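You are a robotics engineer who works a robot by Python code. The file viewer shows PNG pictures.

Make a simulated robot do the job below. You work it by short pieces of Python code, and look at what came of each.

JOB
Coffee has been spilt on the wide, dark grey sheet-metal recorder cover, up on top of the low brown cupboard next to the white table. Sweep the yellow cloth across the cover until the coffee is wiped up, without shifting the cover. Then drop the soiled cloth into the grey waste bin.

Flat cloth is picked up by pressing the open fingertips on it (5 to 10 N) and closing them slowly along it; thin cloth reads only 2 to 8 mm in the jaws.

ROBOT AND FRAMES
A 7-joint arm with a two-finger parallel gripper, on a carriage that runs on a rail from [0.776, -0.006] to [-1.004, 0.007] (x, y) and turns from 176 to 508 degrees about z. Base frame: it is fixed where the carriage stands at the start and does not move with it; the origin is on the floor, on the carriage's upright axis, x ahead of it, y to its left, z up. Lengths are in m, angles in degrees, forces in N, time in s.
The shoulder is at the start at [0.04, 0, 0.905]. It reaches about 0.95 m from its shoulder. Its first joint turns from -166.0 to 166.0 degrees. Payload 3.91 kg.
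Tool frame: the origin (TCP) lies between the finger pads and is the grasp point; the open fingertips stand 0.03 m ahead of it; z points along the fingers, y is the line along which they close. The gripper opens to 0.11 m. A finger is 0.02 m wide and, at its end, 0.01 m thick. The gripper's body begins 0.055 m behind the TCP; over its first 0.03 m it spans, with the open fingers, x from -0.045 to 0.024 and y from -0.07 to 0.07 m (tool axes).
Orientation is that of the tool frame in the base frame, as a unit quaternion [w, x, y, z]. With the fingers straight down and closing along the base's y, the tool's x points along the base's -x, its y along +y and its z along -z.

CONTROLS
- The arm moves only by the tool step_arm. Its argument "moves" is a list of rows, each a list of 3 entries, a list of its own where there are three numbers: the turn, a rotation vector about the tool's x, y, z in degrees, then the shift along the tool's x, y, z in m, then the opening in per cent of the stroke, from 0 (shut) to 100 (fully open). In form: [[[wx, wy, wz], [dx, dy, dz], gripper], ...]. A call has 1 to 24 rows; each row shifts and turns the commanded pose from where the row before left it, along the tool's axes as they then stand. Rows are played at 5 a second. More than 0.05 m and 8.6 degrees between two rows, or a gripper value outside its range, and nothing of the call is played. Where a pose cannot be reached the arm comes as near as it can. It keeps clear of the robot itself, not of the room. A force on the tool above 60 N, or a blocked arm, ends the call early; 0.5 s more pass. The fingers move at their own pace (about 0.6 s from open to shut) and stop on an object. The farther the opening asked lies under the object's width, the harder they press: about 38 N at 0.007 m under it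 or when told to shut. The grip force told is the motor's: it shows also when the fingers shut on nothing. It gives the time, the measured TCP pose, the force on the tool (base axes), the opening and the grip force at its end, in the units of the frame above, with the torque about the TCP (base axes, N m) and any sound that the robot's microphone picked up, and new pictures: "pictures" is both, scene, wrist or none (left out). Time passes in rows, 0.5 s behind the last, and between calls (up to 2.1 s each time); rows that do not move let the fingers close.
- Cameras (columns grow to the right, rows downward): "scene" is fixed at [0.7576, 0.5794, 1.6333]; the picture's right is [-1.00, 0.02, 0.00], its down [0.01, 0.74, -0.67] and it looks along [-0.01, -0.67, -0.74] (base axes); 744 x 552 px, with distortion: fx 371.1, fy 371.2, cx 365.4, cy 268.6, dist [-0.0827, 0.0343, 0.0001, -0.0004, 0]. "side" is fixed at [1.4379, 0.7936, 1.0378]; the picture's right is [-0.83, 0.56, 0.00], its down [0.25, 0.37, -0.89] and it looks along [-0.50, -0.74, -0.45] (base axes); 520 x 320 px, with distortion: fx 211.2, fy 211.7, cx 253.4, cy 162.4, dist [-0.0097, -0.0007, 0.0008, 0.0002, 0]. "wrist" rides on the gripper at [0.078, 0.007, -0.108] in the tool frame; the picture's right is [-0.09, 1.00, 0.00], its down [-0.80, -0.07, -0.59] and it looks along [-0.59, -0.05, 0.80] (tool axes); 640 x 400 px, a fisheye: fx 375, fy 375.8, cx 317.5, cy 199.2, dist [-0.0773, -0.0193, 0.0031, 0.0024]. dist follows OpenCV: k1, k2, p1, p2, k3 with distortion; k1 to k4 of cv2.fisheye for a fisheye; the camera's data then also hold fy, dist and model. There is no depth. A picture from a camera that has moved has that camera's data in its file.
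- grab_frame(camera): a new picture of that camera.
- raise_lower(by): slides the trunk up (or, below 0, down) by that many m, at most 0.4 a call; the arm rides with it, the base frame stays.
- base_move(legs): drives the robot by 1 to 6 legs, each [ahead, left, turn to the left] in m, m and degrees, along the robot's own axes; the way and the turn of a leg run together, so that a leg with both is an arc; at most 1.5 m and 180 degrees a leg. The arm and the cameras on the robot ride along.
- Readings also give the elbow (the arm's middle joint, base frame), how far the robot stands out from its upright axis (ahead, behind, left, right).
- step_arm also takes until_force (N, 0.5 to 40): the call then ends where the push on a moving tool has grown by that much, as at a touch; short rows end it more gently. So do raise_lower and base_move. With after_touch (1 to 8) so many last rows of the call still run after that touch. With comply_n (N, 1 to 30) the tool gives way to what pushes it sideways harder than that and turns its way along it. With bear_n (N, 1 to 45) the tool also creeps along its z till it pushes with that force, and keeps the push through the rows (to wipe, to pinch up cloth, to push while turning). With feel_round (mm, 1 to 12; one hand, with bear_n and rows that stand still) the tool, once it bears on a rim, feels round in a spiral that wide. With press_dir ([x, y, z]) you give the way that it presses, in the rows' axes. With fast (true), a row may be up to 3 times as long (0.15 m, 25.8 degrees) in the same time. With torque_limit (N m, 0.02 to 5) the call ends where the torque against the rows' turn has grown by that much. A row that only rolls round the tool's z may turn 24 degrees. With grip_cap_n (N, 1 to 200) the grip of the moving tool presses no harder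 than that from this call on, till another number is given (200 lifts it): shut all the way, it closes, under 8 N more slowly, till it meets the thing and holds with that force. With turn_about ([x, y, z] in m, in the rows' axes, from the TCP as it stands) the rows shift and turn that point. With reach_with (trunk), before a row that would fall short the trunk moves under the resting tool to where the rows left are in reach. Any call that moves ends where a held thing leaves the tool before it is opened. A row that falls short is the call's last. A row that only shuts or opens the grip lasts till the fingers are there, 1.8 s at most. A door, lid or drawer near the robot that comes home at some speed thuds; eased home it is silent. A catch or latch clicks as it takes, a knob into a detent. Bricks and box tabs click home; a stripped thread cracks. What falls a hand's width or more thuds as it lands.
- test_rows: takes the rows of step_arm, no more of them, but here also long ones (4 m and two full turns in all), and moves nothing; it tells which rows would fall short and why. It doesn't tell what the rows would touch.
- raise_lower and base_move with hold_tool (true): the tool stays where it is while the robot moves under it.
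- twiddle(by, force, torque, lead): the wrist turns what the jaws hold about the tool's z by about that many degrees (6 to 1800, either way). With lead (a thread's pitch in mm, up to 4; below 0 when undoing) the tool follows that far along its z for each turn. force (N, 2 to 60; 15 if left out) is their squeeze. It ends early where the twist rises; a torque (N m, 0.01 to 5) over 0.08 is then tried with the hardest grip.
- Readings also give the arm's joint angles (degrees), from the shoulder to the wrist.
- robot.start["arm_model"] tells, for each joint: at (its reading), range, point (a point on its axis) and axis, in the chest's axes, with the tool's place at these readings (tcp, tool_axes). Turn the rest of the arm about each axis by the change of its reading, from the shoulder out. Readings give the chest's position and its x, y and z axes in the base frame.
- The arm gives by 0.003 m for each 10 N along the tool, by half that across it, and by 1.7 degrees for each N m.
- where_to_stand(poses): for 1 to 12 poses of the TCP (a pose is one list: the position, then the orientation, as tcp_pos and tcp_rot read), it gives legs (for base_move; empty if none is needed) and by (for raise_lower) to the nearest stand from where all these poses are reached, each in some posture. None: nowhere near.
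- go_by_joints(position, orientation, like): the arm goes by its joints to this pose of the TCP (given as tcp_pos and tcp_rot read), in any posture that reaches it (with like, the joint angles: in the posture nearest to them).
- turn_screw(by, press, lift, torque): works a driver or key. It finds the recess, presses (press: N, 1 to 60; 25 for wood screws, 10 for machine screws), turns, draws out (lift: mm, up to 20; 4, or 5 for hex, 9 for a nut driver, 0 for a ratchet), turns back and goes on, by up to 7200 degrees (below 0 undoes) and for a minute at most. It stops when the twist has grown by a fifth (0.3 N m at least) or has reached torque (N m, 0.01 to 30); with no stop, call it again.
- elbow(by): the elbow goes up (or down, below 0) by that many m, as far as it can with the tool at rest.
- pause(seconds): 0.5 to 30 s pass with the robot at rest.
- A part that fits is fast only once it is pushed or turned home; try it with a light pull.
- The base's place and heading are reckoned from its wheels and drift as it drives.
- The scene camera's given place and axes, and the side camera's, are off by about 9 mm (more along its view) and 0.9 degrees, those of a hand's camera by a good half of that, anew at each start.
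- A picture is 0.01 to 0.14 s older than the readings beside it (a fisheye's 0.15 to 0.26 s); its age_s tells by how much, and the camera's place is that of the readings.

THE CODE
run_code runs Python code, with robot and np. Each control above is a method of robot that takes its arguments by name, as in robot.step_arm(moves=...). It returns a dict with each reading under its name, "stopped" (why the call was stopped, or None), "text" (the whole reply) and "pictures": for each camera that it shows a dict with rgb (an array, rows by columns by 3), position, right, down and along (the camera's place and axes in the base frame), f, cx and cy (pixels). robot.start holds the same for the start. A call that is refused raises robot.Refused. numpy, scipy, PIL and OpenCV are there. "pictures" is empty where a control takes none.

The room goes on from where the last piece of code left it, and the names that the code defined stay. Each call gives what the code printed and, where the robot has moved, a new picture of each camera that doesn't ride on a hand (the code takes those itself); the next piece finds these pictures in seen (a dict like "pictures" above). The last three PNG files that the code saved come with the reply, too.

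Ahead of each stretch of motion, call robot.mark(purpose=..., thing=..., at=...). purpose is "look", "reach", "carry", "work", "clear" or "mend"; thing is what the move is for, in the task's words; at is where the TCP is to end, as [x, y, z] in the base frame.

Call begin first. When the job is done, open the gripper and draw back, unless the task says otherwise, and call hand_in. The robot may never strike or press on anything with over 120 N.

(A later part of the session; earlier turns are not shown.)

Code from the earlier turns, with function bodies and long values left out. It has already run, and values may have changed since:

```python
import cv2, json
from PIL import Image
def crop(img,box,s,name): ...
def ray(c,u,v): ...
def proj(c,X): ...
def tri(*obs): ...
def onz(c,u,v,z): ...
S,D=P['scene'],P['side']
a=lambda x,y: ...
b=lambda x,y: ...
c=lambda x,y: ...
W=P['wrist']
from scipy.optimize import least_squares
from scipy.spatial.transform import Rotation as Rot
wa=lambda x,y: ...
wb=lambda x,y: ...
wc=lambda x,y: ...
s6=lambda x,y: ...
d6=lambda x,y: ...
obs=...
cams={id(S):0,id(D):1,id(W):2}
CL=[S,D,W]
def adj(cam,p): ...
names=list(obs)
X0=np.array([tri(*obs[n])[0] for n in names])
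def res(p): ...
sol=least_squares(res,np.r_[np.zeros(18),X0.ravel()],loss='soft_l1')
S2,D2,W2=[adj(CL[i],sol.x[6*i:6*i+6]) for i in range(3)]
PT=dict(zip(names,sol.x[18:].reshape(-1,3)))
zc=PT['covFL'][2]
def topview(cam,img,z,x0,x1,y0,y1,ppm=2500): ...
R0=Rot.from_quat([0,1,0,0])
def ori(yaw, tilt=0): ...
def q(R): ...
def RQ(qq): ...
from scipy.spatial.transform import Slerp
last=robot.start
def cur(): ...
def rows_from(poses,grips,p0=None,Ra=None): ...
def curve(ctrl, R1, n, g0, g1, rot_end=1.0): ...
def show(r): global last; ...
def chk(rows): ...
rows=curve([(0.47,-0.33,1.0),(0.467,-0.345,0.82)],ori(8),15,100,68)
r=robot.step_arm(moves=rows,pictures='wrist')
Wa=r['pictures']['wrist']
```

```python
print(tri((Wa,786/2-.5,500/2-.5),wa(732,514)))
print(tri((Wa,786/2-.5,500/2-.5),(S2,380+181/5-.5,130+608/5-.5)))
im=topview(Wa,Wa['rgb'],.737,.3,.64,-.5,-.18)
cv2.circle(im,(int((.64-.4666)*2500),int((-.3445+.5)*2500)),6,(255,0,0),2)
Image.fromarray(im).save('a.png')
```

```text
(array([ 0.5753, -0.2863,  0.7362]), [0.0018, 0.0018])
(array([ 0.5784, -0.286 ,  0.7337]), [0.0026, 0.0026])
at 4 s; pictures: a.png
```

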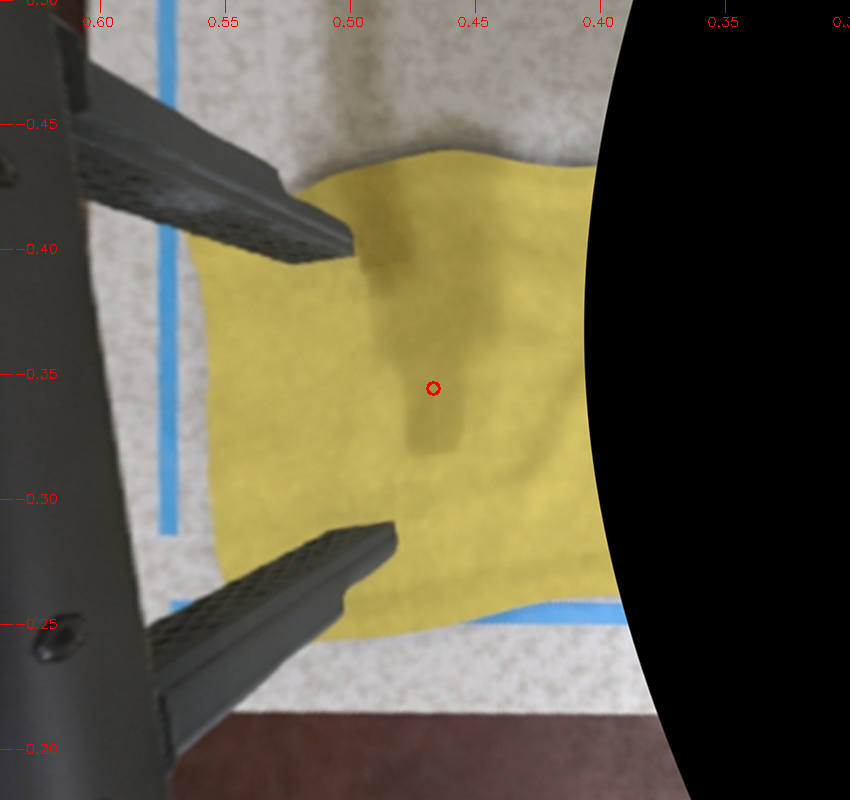

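```python
robot.mark(purpose='reach',thing='yellow cloth',at=[0.467,-0.345,0.767])
rows=[[[0,0,0],[0,0,d],68] for d in(.02,.02,.005,.004,.003,.003,.003,.003,.003,.003)]
r=robot.step_arm(moves=rows,until_force=4,pictures='wrist');show(r)
Image.fromarray(r['pictures']['wrist']['rgb']).save('w.png')
```

```text
time_s: 6.4
tcp_pos: [0.4655, -0.3441, 0.7731]
tcp_rot: [-0.001, -0.069, 0.998, 0.0]
contact_force: [0.0, -0.3, 2.6]
wrist_torque: [-0.01, 0.0, -0.02]
finger_gap: 0.0746
grasp_force: 0.1
joint angles: [31.4, 36.4, -10.5, 95.7, 8.2, 48.7, -53.2]
elbow: [0.2543, -0.1399, 1.1883]
joints allow a turn about the tool's z of: [260.0, -170.0]
trunk travel left (down, up): [-0.35, 0.24]
robot x, y, heading: [-0.0027, 0.0001, -0.3]
stands out: [0.987, 1.215, 0.234, 0.404]
chest position: [-0.0014, -0.0003, 0.9051]
chest axes: [[1.0, 0.0, 0.0001], [0.0, 1.0, -0.0001], [-0.0001, 0.0001, 1.0]]
stopped in row 5: the force on the tool changed by as much as was asked; the commanded pose now lies on the row's line, as far along as the tool got
at 6 s; pictures: scene, side, w.png
```

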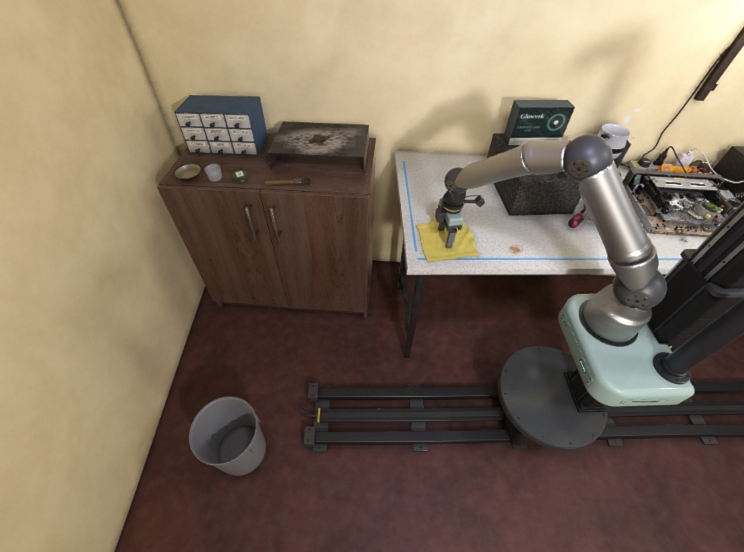

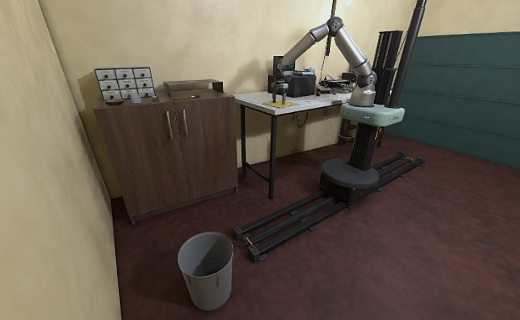

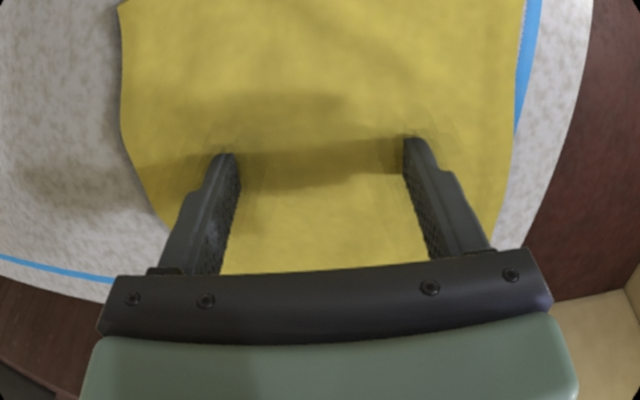

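```python
robot.mark(purpose='reach',thing='yellow cloth',at=[0.466,-0.344,0.771])
gs=[68,68,68]+list(np.linspace(62,0,12))+[0]
rows=[[[0,0,0],[0,0,0],float(g)] for g in gs]
r=robot.step_arm(moves=rows,bear_n=7,pictures='wrist');show(r)
Image.fromarray(r['pictures']['wrist']['rgb']).resize((1280,800),Image.BICUBIC).save('w.png')
```

```text
time_s: 16.2
tcp_pos: [0.4655, -0.3444, 0.7735]
tcp_rot: [0.001, -0.07, 0.998, -0.002]
contact_force: [0.7, 0.3, 6.9]
mean force: [0.66, 0.27, 6.68]
wrist_torque: [-0.03, -0.03, 0.02]
finger_gap: 0.0078
grasp_force: 15.8
joint angles: [31.3, 36.4, -10.5, 96.0, 8.2, 48.1, -53.2]
elbow: [0.2543, -0.1399, 1.1883]
joints allow a turn about the tool's z of: [260.0, -170.0]
trunk travel left (down, up): [-0.35, 0.24]
robot x, y, heading: [-0.0027, 0.0001, -0.3]
stands out: [0.987, 1.215, 0.234, 0.403]
chest position: [-0.0014, -0.0001, 0.9051]
chest axes: [[1.0, 0.0, 0.0002], [0.0, 1.0, -0.0002], [-0.0002, 0.0002, 1.0]]
at 16 s; pictures: scene, side, w.png
```

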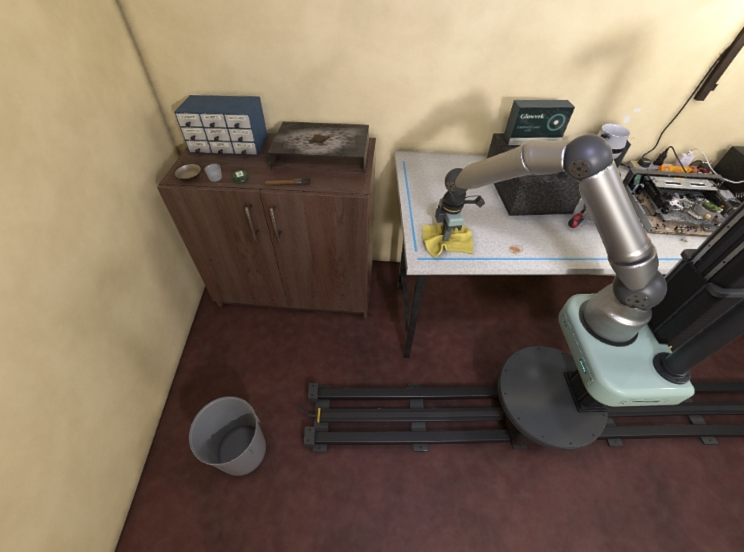

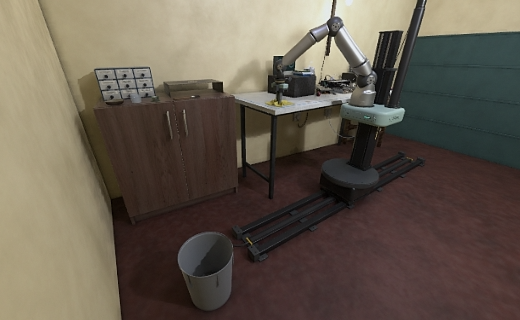

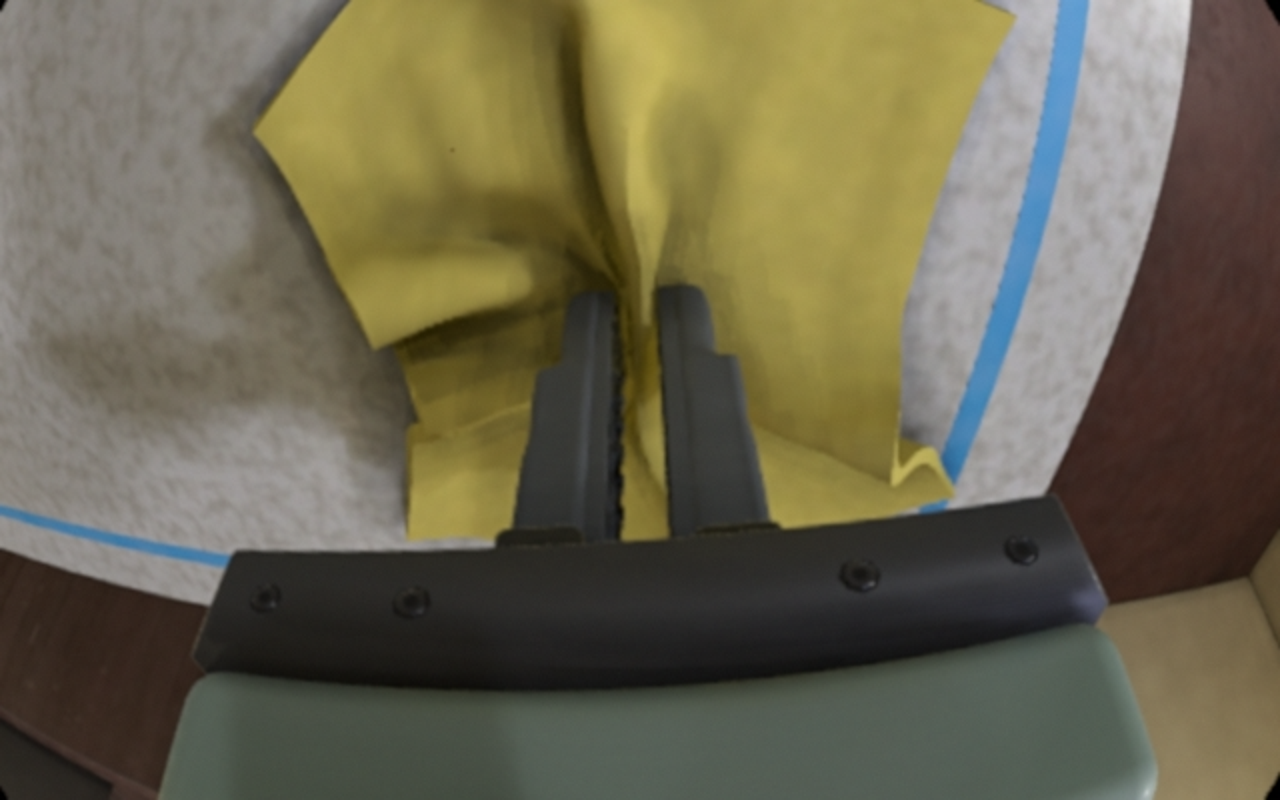

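```python
robot.mark(purpose='carry',thing='yellow cloth',at=[0.47,-0.345,0.91])
rows=curve([(0.47,-0.345,0.91)],ori(8),8,0,0)
r=robot.step_arm(moves=rows,pictures='wrist');show(r)
Image.fromarray(r['pictures']['wrist']['rgb']).save('w.png')
g=robot.grab_frame(camera='scene')['pictures']['scene'];crop(g['rgb'],(390,130,530,280),5,'a.png')
g=robot.grab_frame(camera='side')['pictures']['side'];crop(g['rgb'],(240,30,340,130),7,'b.png')
```

```text
time_s: 18.2
tcp_pos: [0.47, -0.346, 0.9057]
tcp_rot: [-0.001, -0.07, 0.998, 0.002]
contact_force: [-0.2, 0.2, -0.6]
wrist_torque: [-0.01, 0.0, 0.01]
finger_gap: 0.0078
grasp_force: 16.0
joint angles: [30.8, 27.7, -11.4, 87.0, 5.9, 66.1, -51.3]
elbow: [0.2119, -0.1161, 1.2222]
joints allow a turn about the tool's z of: [260.0, -170.0]
trunk travel left (down, up): [-0.35, 0.24]
robot x, y, heading: [-0.0027, 0.0001, -0.3]
stands out: [0.987, 1.215, 0.234, 0.405]
chest position: [-0.0013, -0.0003, 0.9051]
chest axes: [[1.0, 0.0, 0.0], [0.0, 1.0, 0.0], [0.0, 0.0, 1.0]]
at 19 s; pictures: scene, side, w.png, a.png, b.png
```

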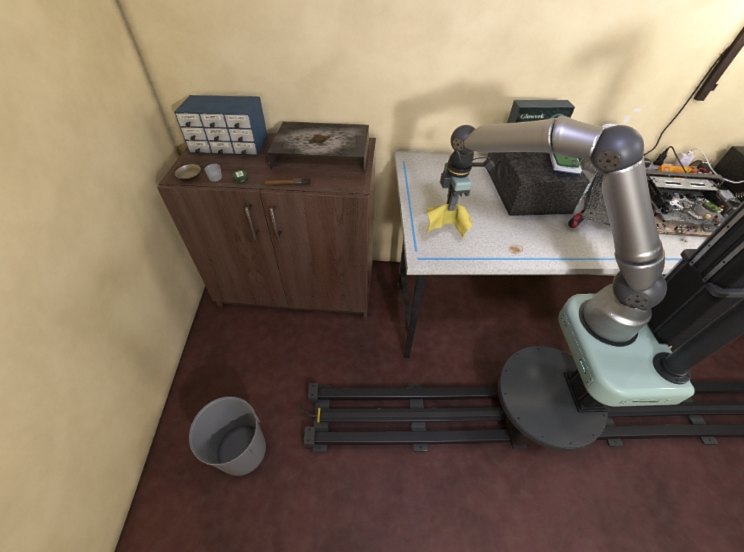

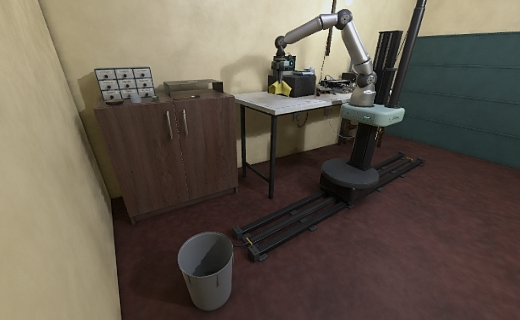

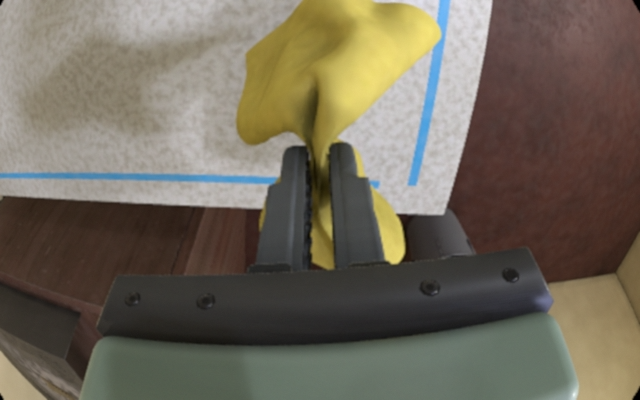

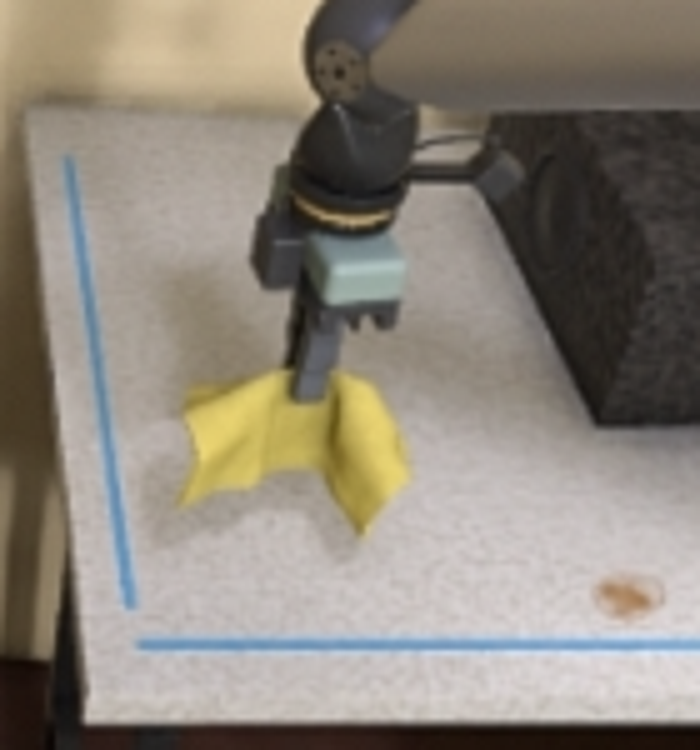

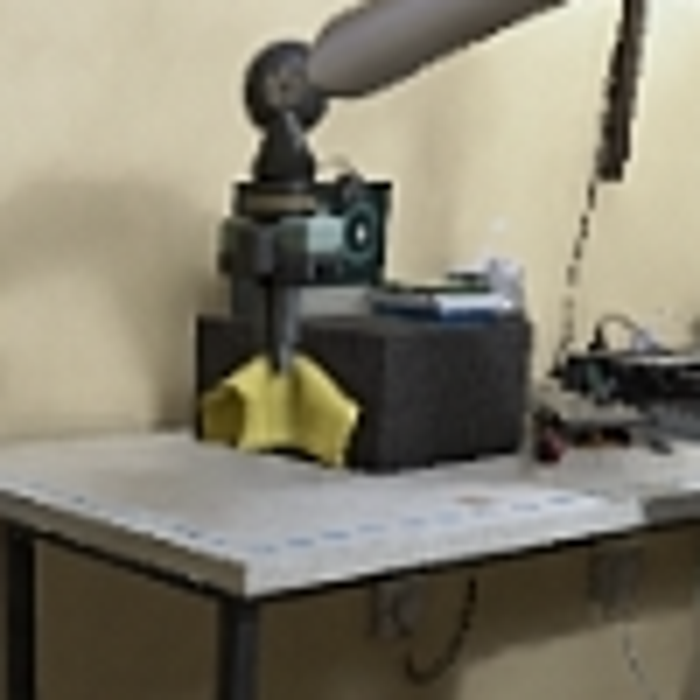

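```python
robot.mark(purpose='carry',thing='yellow cloth',at=[0.815,-0.59,1.056])
r=robot.raise_lower(by=0.15);show(r)
r=robot.base_move(legs=[[0.80,0.17,-50]]);show(r)
g=robot.grab_frame(camera='wrist')['pictures']['wrist'];Wb=g;Image.fromarray(g['rgb']).resize((1280,800),Image.BICUBIC).save('w.png')
```

```text
time_s: 21.7
tcp_pos: [0.4692, -0.3462, 1.0564]
tcp_rot: [-0.001, -0.07, 0.998, 0.002]
contact_force: [0.1, 0.6, 0.2]
wrist_torque: [-0.04, 0.0, 0.0]
finger_gap: 0.0078
grasp_force: 16.1
joint angles: [30.3, 27.8, -12.1, 86.9, 6.3, 66.1, -51.6]
elbow: [0.2186, -0.1146, 1.3727]
trunk travel left (down, up): [-0.5, 0.09]
robot x, y, heading: [-0.0027, 0.0001, -0.3]
stands out: [0.987, 1.215, 0.234, 0.405]
chest position: [-0.0002, 0.0007, 1.0554]
chest axes: [[1.0, 0.0, 0.0], [0.0, 1.0, 0.0], [0.0, 0.0, 1.0]]
time_s: 26.1
tcp_pos: [0.812, -0.5875, 1.0546]
tcp_rot: [0.001, 0.356, 0.934, 0.002]
contact_force: [0.4, -0.2, 0.0]
wrist_torque: [0.01, -0.01, 0.08]
finger_gap: 0.0078
grasp_force: 15.8
joint angles: [30.3, 27.8, -12.1, 86.9, 6.3, 66.1, -51.7]
elbow: [0.8281, -0.2431, 1.373]
trunk travel left (down, up): [-0.5, 0.09]
robot x, y, heading: [0.7765, -0.0082, -49.6]
stands out: [0.525, 1.384, 0.237, 1.585]
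chest position: [0.7728, -0.0054, 1.0538]
chest axes: [[0.6458, -0.7635, 0.0002], [0.7635, 0.6458, 0.0001], [-0.0002, 0.0001, 1.0]]
cut short: leg 1
at 27 s; pictures: scene, side, w.png
```

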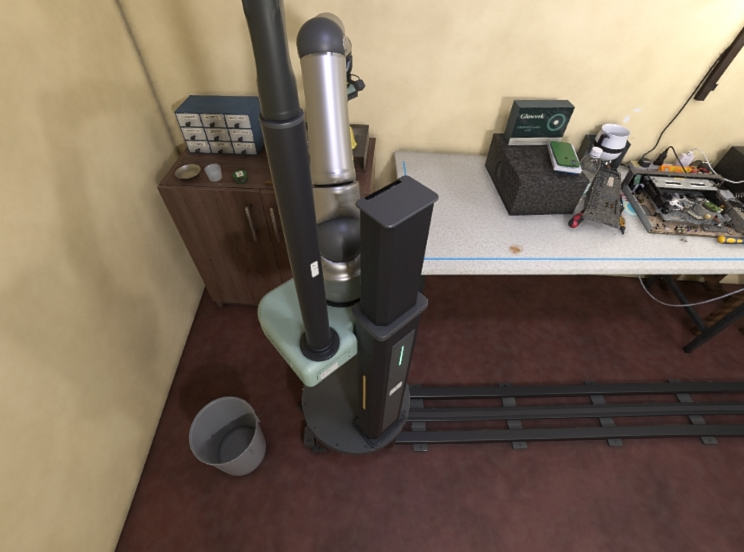

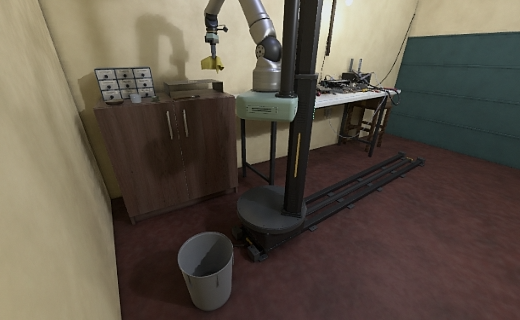

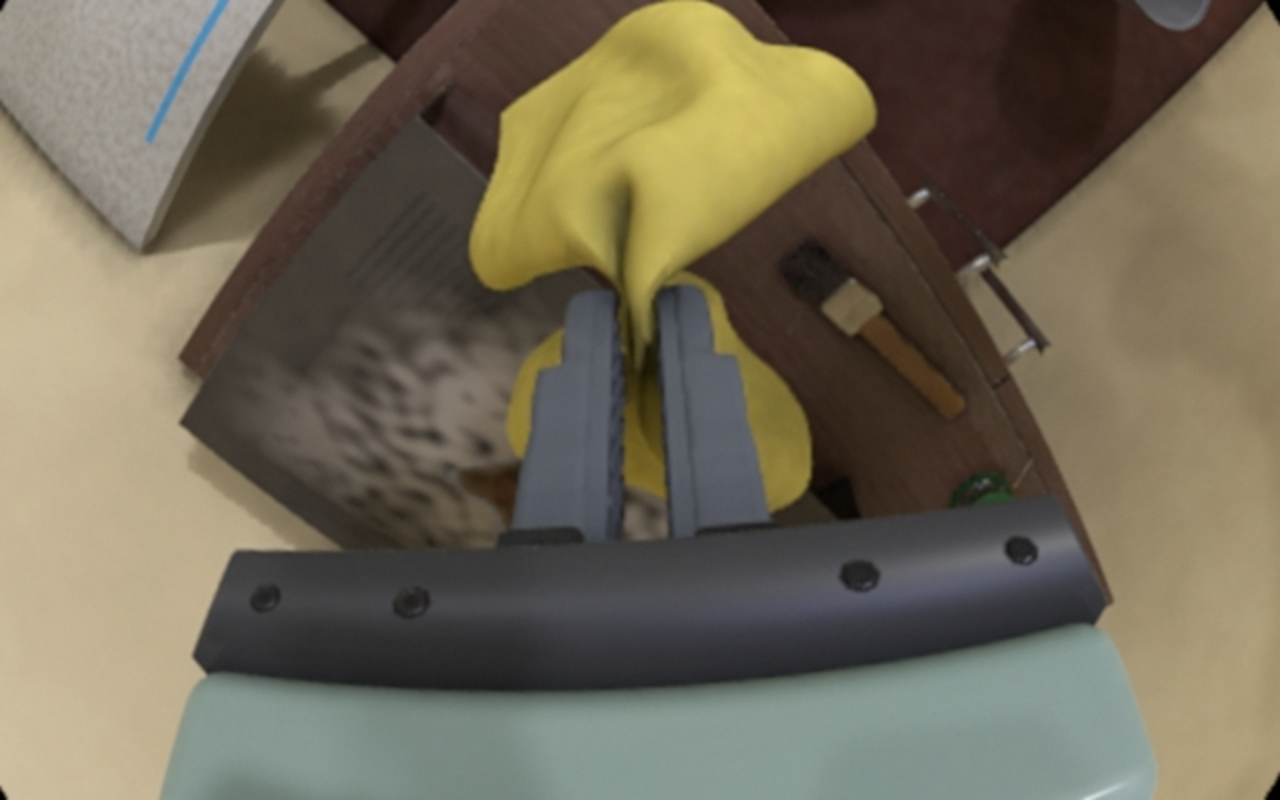

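```python
w2=lambda x,y:(Wb,x/2-.5,y/2-.5)
a2=lambda x,y:(S2,150+x/5-.5,80+y/5-.5)
print('FR',tri(w2(420,118),wb(110,318)),tri(w2(420,118),a2(1068,385)),tri(w2(420,118),c(714,208)))
print('BR',tri(w2(181,423),a2(1095,226)),tri(w2(181,423),a(1095,226)))
print('brush end',tri(w2(960,412),a2(575,514)))
Image.fromarray(topview(Wb,Wb['rgb'],.878,.68,1.16,-.98,-.62)).save('a.png')
for tilt in(24,27,30,33):
  R=ori(-80,tilt);z=R.as_matrix()[:,2]
  pts=[(.83,-.76),(.85,-.81),(.99,-.825),(1.0,-.76)]
  poses=[(np.array([x,y,.888])-.03*z,R) for x,y in pts]
  print(tilt,robot.test_rows(moves=rows_from(poses,[0]*4))['text'])
```

```text
FR (array([ 0.7477, -0.6424,  0.8707]), [0.0031, 0.0031]) (array([ 0.7489, -0.6439,  0.8715]), [0.0036, 0.0036]) (array([ 0.741 , -0.6381,  0.8803]), [0.0053, 0.0053])
BR (array([ 0.7265, -0.8713,  0.8825]), [0.0026, 0.0026]) (array([ 0.7266, -0.7862,  0.9555]), [0.0063, 0.0063])
brush end (array([ 1.1193, -0.5882,  0.7953]), [0.0033, 0.0033])
24 every row is in reach
27 every row is in reach
30 every row is in reach
33 every row is in reach
at 28 s; pictures: scene, side, a.png
```

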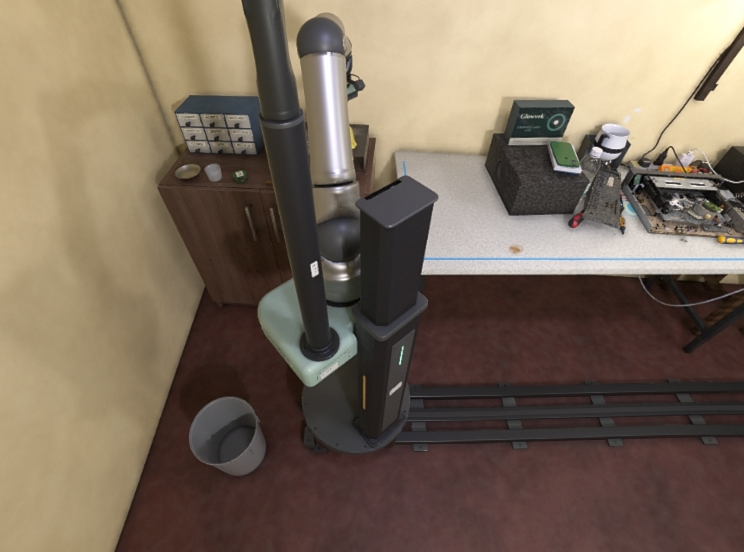

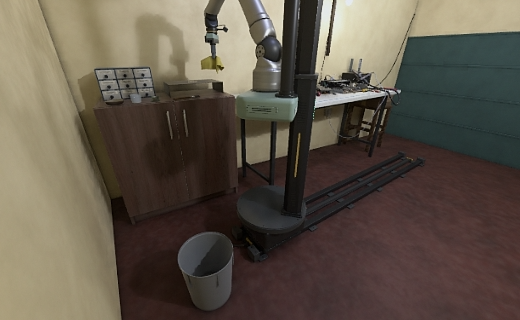

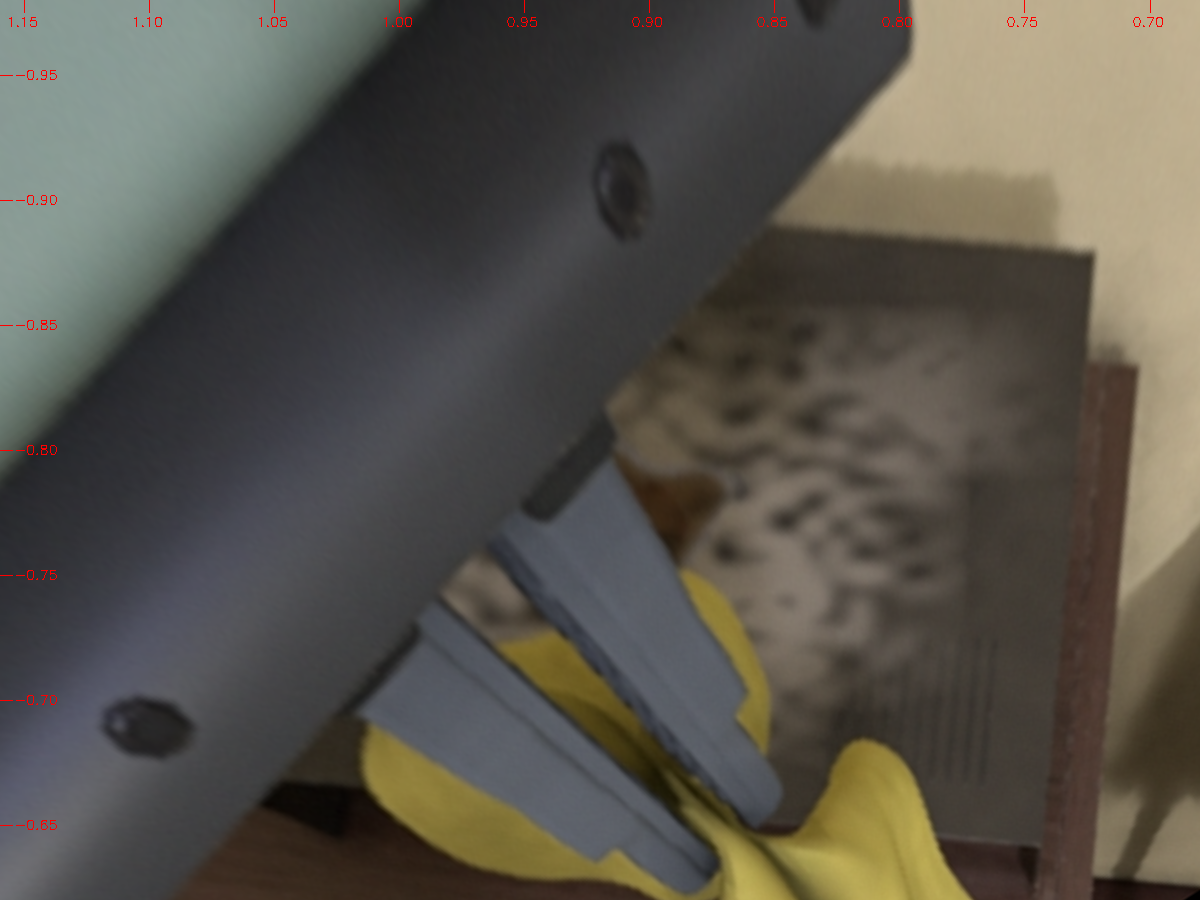

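```python
RW=ori(-80,25);zt=RW.as_matrix()[:,2]
tcp=lambda x,y,z:np.array([x,y,z])-.03*zt
end=tcp(.825,-.775,.908)
rows=curve([(0.82,-0.75,1.07),(end[0],end[1],1.04),end],RW,16,0,0,rot_end=.7)
chk(rows)
robot.mark(purpose='carry',thing='yellow cloth onto the recorder cover',at=[float(v) for v in tcp(.825,-.775,.885)])
r=robot.step_arm(moves=rows,pictures='wrist');show(r)
Wc=r['pictures']['wrist'];Image.fromarray(Wc['rgb']).resize((1280,800),Image.BICUBIC).save('w.png')
g=robot.grab_frame(camera='side')['pictures']['side'];crop(g['rgb'],(150,40,260,110),9,'b.png')
```

```text
max step 0.0189 max turn 4.64
every row is in reach
time_s: 31.4
tcp_pos: [0.8222, -0.7621, 0.9367]
tcp_rot: [0.166, 0.627, 0.748, -0.14]
contact_force: [0.0, 0.5, 0.5]
wrist_torque: [-0.01, 0.01, 0.05]
finger_gap: 0.0077
grasp_force: 15.7
joint angles: [32.2, 49.7, -12.8, 71.8, 22.8, 36.1, -24.0]
elbow: [0.8364, -0.3484, 1.2726]
joints allow a turn about the tool's z of: [220.0, -190.0]
trunk travel left (down, up): [-0.5, 0.09]
robot x, y, heading: [0.7767, -0.0082, -49.6]
stands out: [0.636, 1.384, 0.237, 1.585]
chest position: [0.7732, -0.0055, 1.0538]
chest axes: [[0.6458, -0.7635, 0.0], [0.7635, 0.6458, 0.0], [0.0, 0.0, 1.0]]
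at 31 s; pictures: scene, side, w.png, b.png
```

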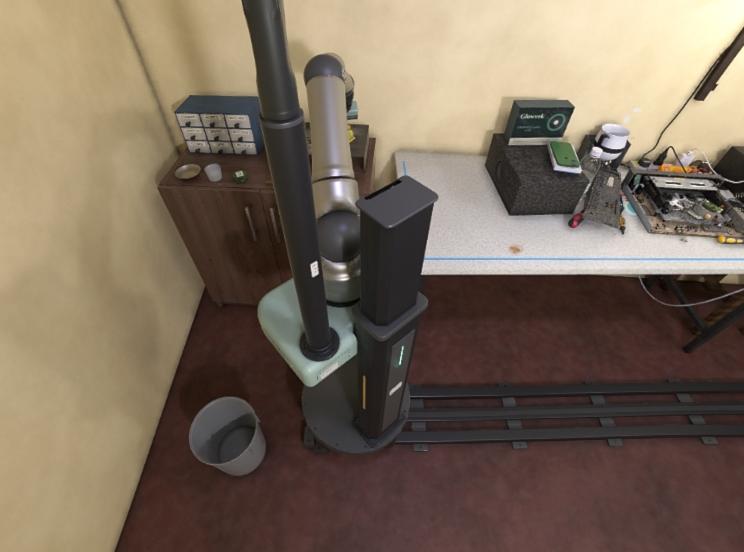

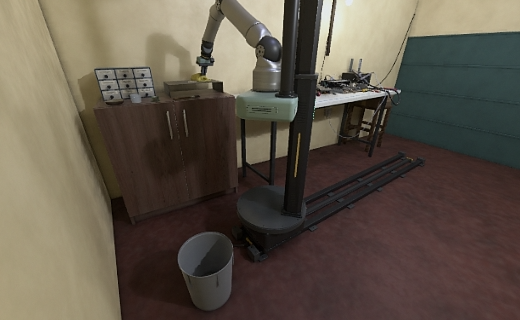

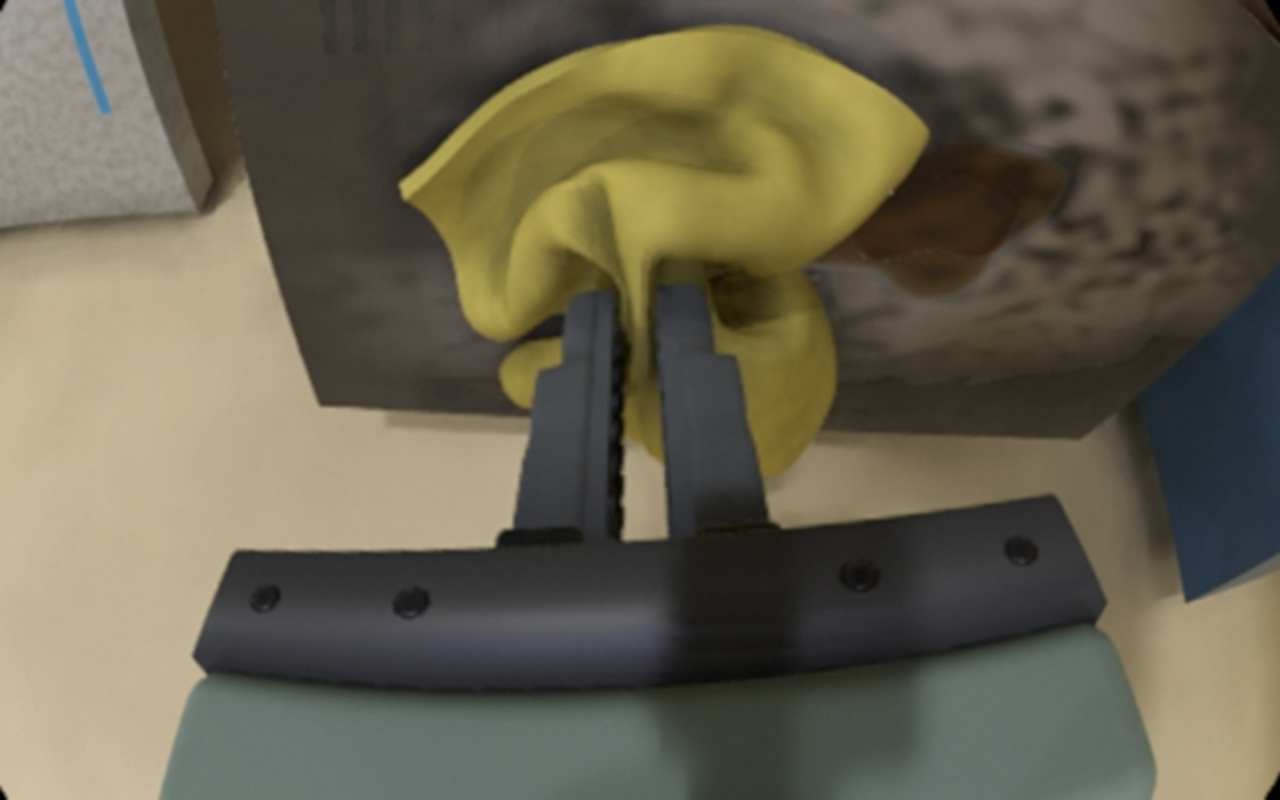

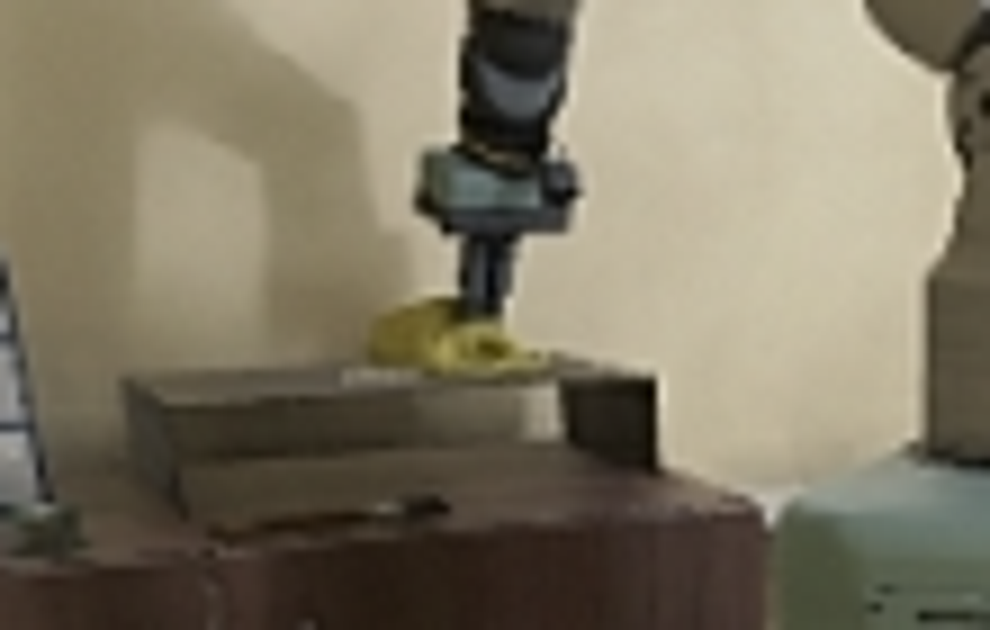

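```python
w3=lambda x,y:(Wc,x/2-.5,y/2-.5)
print('BR',tri(w3(319,406),w2(181,423)),'BL',tri(w3(1081,438),wb(168,730)))
robot.mark(purpose='work',thing='yellow cloth on the recorder cover',at=[float(v) for v in tcp(.825,-.775,.885)])
p0,Ra=cur();dn=Ra.inv().apply([0,0,-1.])
rows=[[[0,0,0],[float(v) for v in dn*d],0] for d in [.004]*3+[.002]*14]
r=robot.step_arm(moves=rows,until_force=2.0,pictures='wrist');show(r)
Wd=r['pictures']['wrist'];Image.fromarray(Wd['rgb']).resize((1280,800),Image.BICUBIC).save('w.png')
print('tip',cur()[0]+.03*zt)
```

```text
BR (array([ 0.7233, -0.8748,  0.8799]), [0.0005, 0.0005]) BL (array([ 1.1283, -0.9744,  0.8445]), [0.0005, 0.0005])
time_s: 33.8
tcp_pos: [0.8242, -0.7626, 0.917]
tcp_rot: [0.166, 0.627, 0.748, -0.14]
contact_force: [-1.4, 0.3, 0.9]
wrist_torque: [0.0, 0.02, 0.07]
finger_gap: 0.0077
grasp_force: 15.3
joint angles: [32.5, 51.2, -12.1, 72.1, 23.1, 34.1, -24.5]
elbow: [0.8336, -0.3531, 1.2635]
joints allow a turn about the tool's z of: [220.0, -190.0]
trunk travel left (down, up): [-0.5, 0.09]
robot x, y, heading: [0.7767, -0.0082, -49.6]
stands out: [0.637, 1.384, 0.237, 1.585]
chest position: [0.7732, -0.0054, 1.0538]
chest axes: [[0.6458, -0.7635, 0.0001], [0.7635, 0.6458, -0.0001], [0.0, 0.0001, 1.0]]
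stopped in row 9: the force on the tool changed by as much as was asked; the commanded pose now lies on the row's line, as far along as the tool got
tip [ 0.82640161 -0.77508593  0.88981077]
at 34 s; pictures: scene, side, w.png
```

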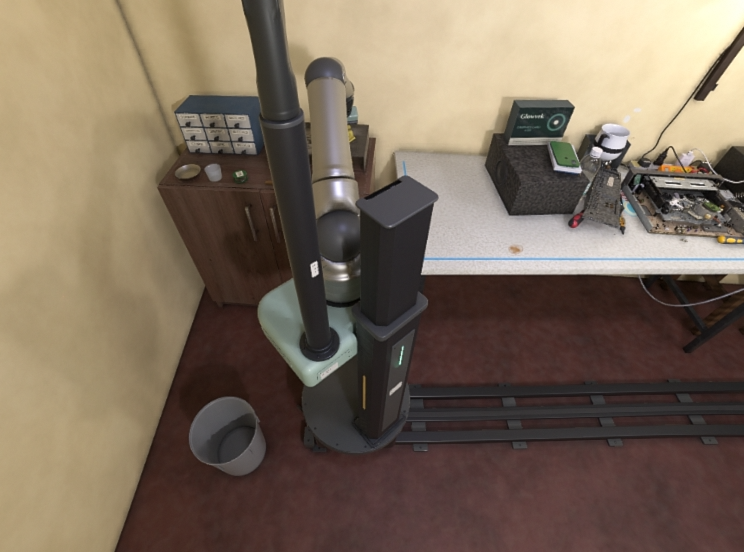

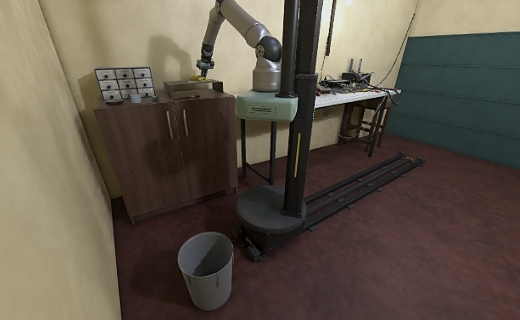

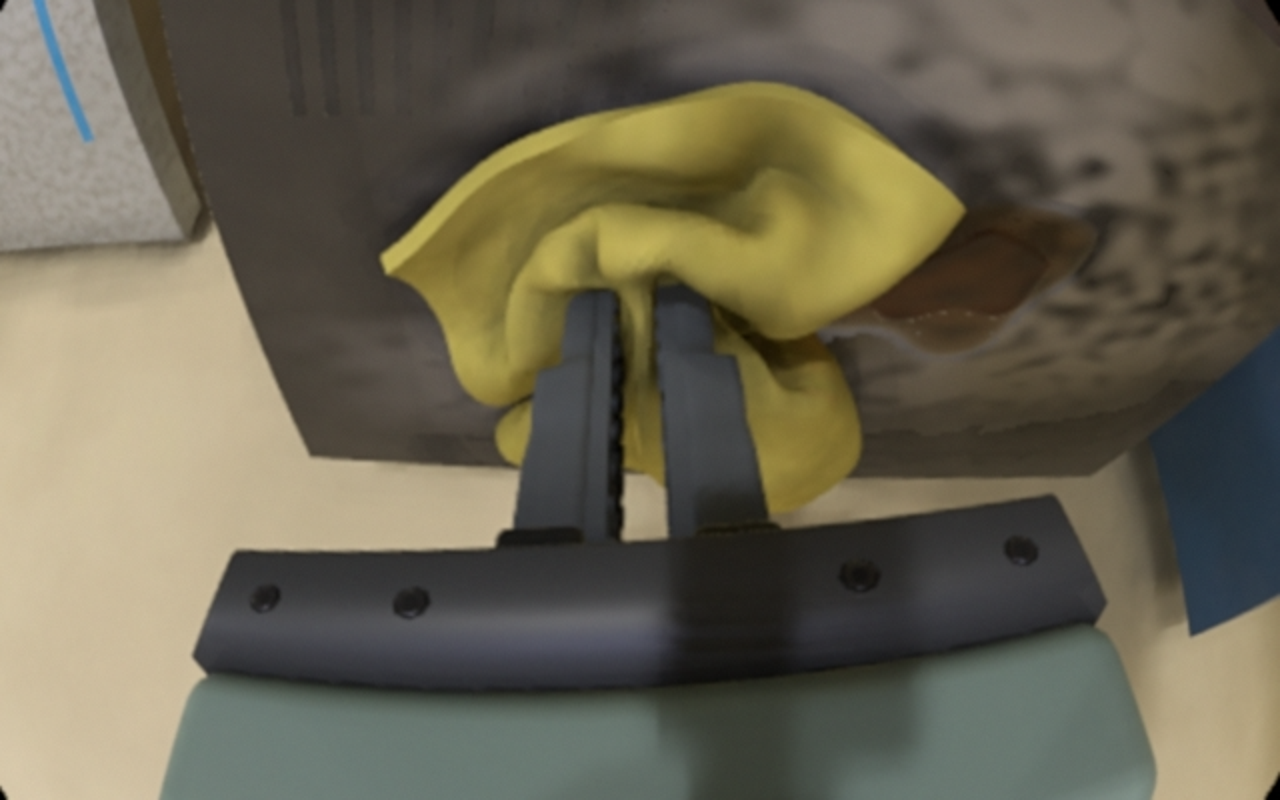

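```python
Image.fromarray(topview(Wc,Wc['rgb'],.878,.68,1.16,-.98,-.62)).save('a.png')
Image.fromarray(topview(Wd,Wd['rgb'],.878,.68,1.16,-.98,-.62)).save('b.png')
print(onz(Wd,310/2-.5,456/2-.5,.878),onz(Wd,1089/2-.5,474/2-.5,.878))
```

```text
[ 0.7181 -0.8827  0.878 ] [ 1.0569 -0.9064  0.878 ]
at 34 s; pictures: a.png, b.png
```

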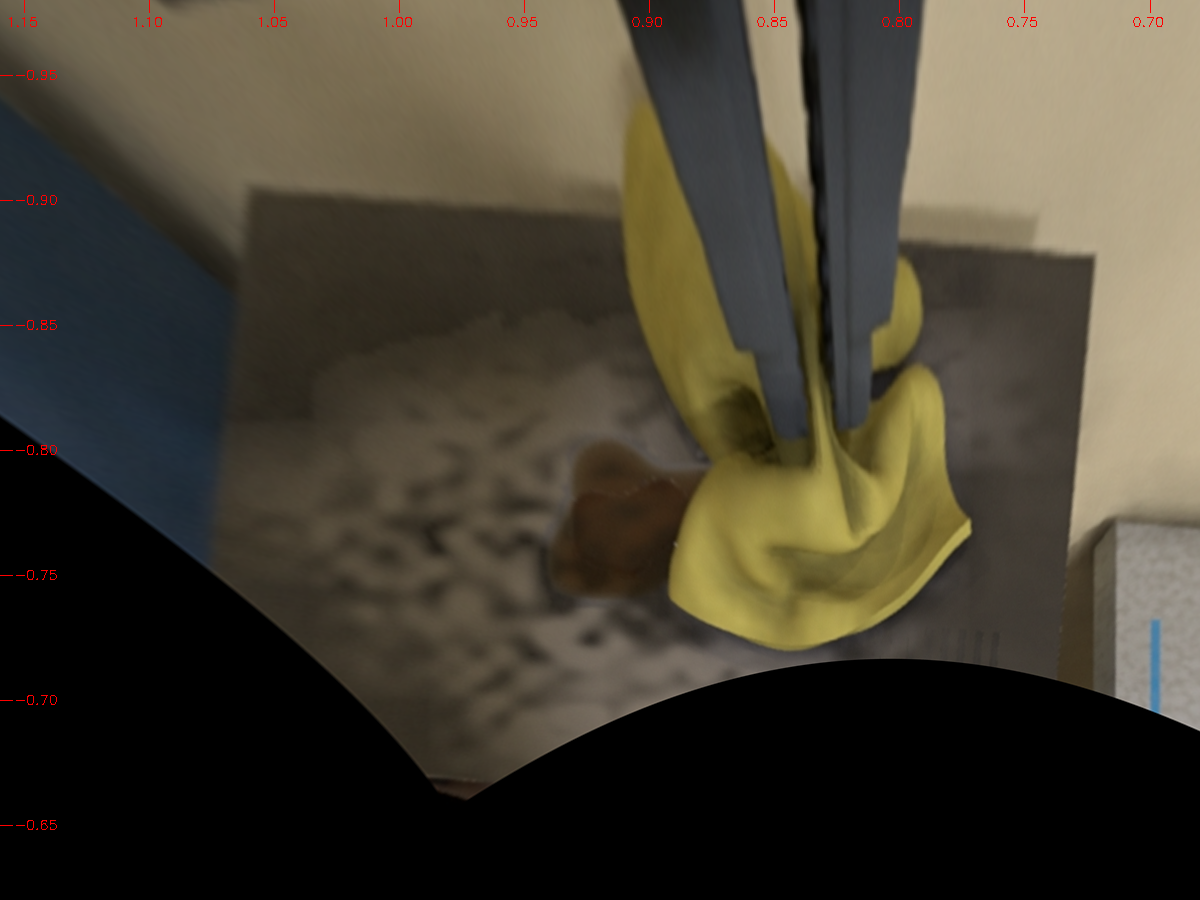

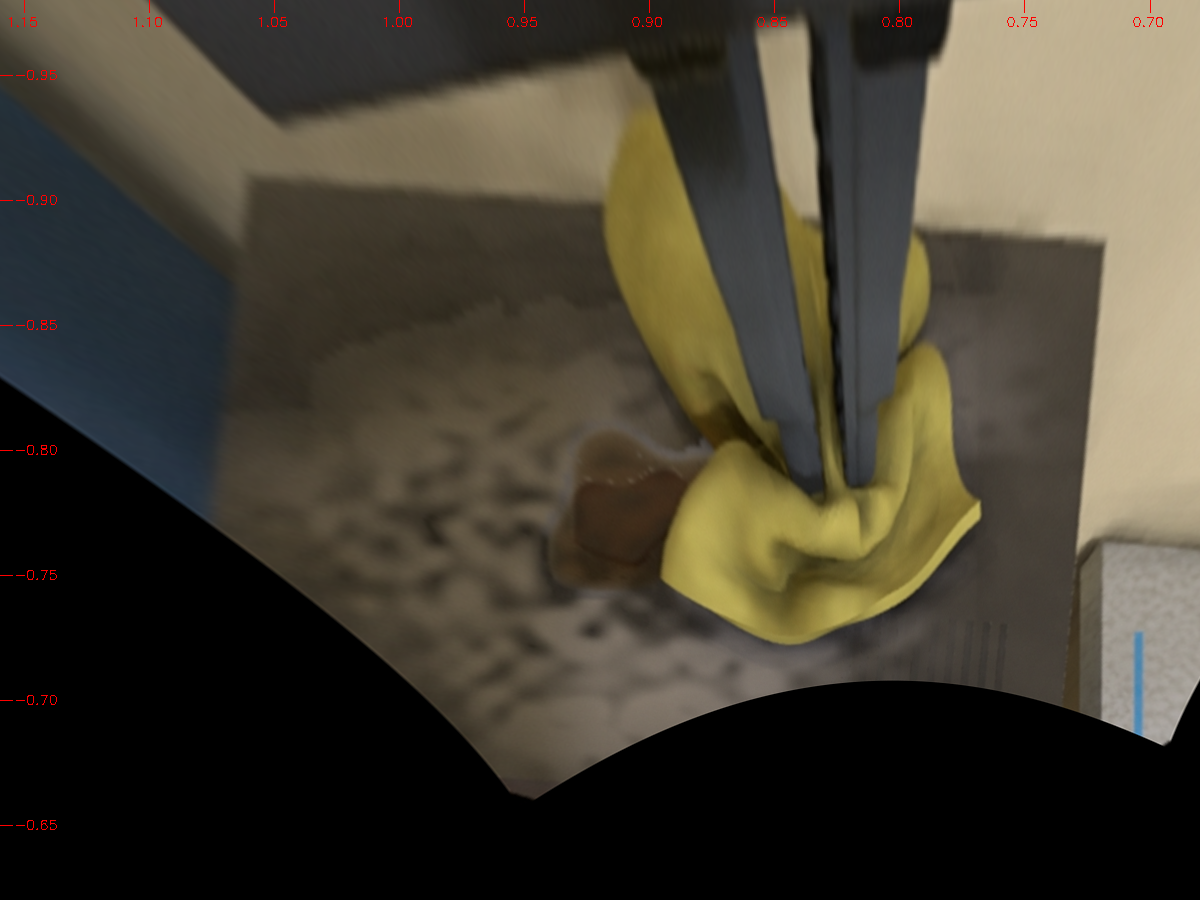

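```python
def tip(): 
    p,R=cur();return p+.03*R.as_matrix()[:,2]
def wipe(pts,step,bear,ease=True):
    p0,Ra=cur();t0=tip()
    Pn=np.array([t0[:2]]+[list(p) for p in pts]);L=np.r_[0,np.cumsum(np.linalg.norm(np.diff(Pn,axis=0),axis=1))]
    n=int(np.ceil(L[-1]/step))+1
    v=np.minimum(1,np.minimum(np.arange(1,n+1),np.arange(n,0,-1))/2.);s=np.r_[0,np.cumsum(v)/v.sum()*L[-1]]
    XY=np.c_[np.interp(s,L,Pn[:,0]),np.interp(s,L,Pn[:,1])]
    rows=[[[0,0,0],[float(u) for u in RW.inv().apply([d[0],d[1],0])],0] for d in np.diff(XY,axis=0)]
    assert len(rows)<=24,len(rows)
    e=tcp(pts[-1][0],pts[-1][1],t0[2])
    robot.mark(purpose='work',thing='wipe the coffee off the recorder cover with the yellow cloth',at=[float(u) for u in e])
    r=robot.step_arm(moves=rows,bear_n=bear,press_dir=[float(u) for u in RW.inv().apply([0,0,-1.])],pictures='wrist');show(r)
    print('tip',tip().round(4))
    w=robot.grab_frame(camera='wrist')['pictures']['wrist']
    Image.fromarray(w['rgb']).resize((1280,800),Image.BICUBIC).save('w.png')
    Image.fromarray(topview(w,w['rgb'],.878,.68,1.16,-.98,-.62)).save('a.png')
    return w
We=wipe([(.847,-.776)],.005,2.5)
```

```text
time_s: 35.4
tcp_pos: [0.8444, -0.7633, 0.9161]
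tcp_rot: [0.165, 0.627, 0.748, -0.139]
contact_force: [-0.2, 0.4, 1.3]
wrist_torque: [0.02, 0.01, 0.07]
finger_gap: 0.0077
grasp_force: 15.2
joint angles: [30.3, 51.5, -12.8, 71.9, 22.7, 34.0, -22.3]
elbow: [0.8471, -0.3525, 1.2634]
joints allow a turn about the tool's z of: [220.0, -200.0]
trunk travel left (down, up): [-0.5, 0.09]
robot x, y, heading: [0.7767, -0.0082, -49.6]
stands out: [0.65, 1.384, 0.237, 1.585]
chest position: [0.7732, -0.0054, 1.0538]
chest axes: [[0.6458, -0.7635, 0.0001], [0.7635, 0.6458, -0.0001], [0.0001, 0.0001, 1.0]]
tip [ 0.8466 -0.7758  0.8889]
at 35 s; pictures: scene, side, w.png, a.png
```

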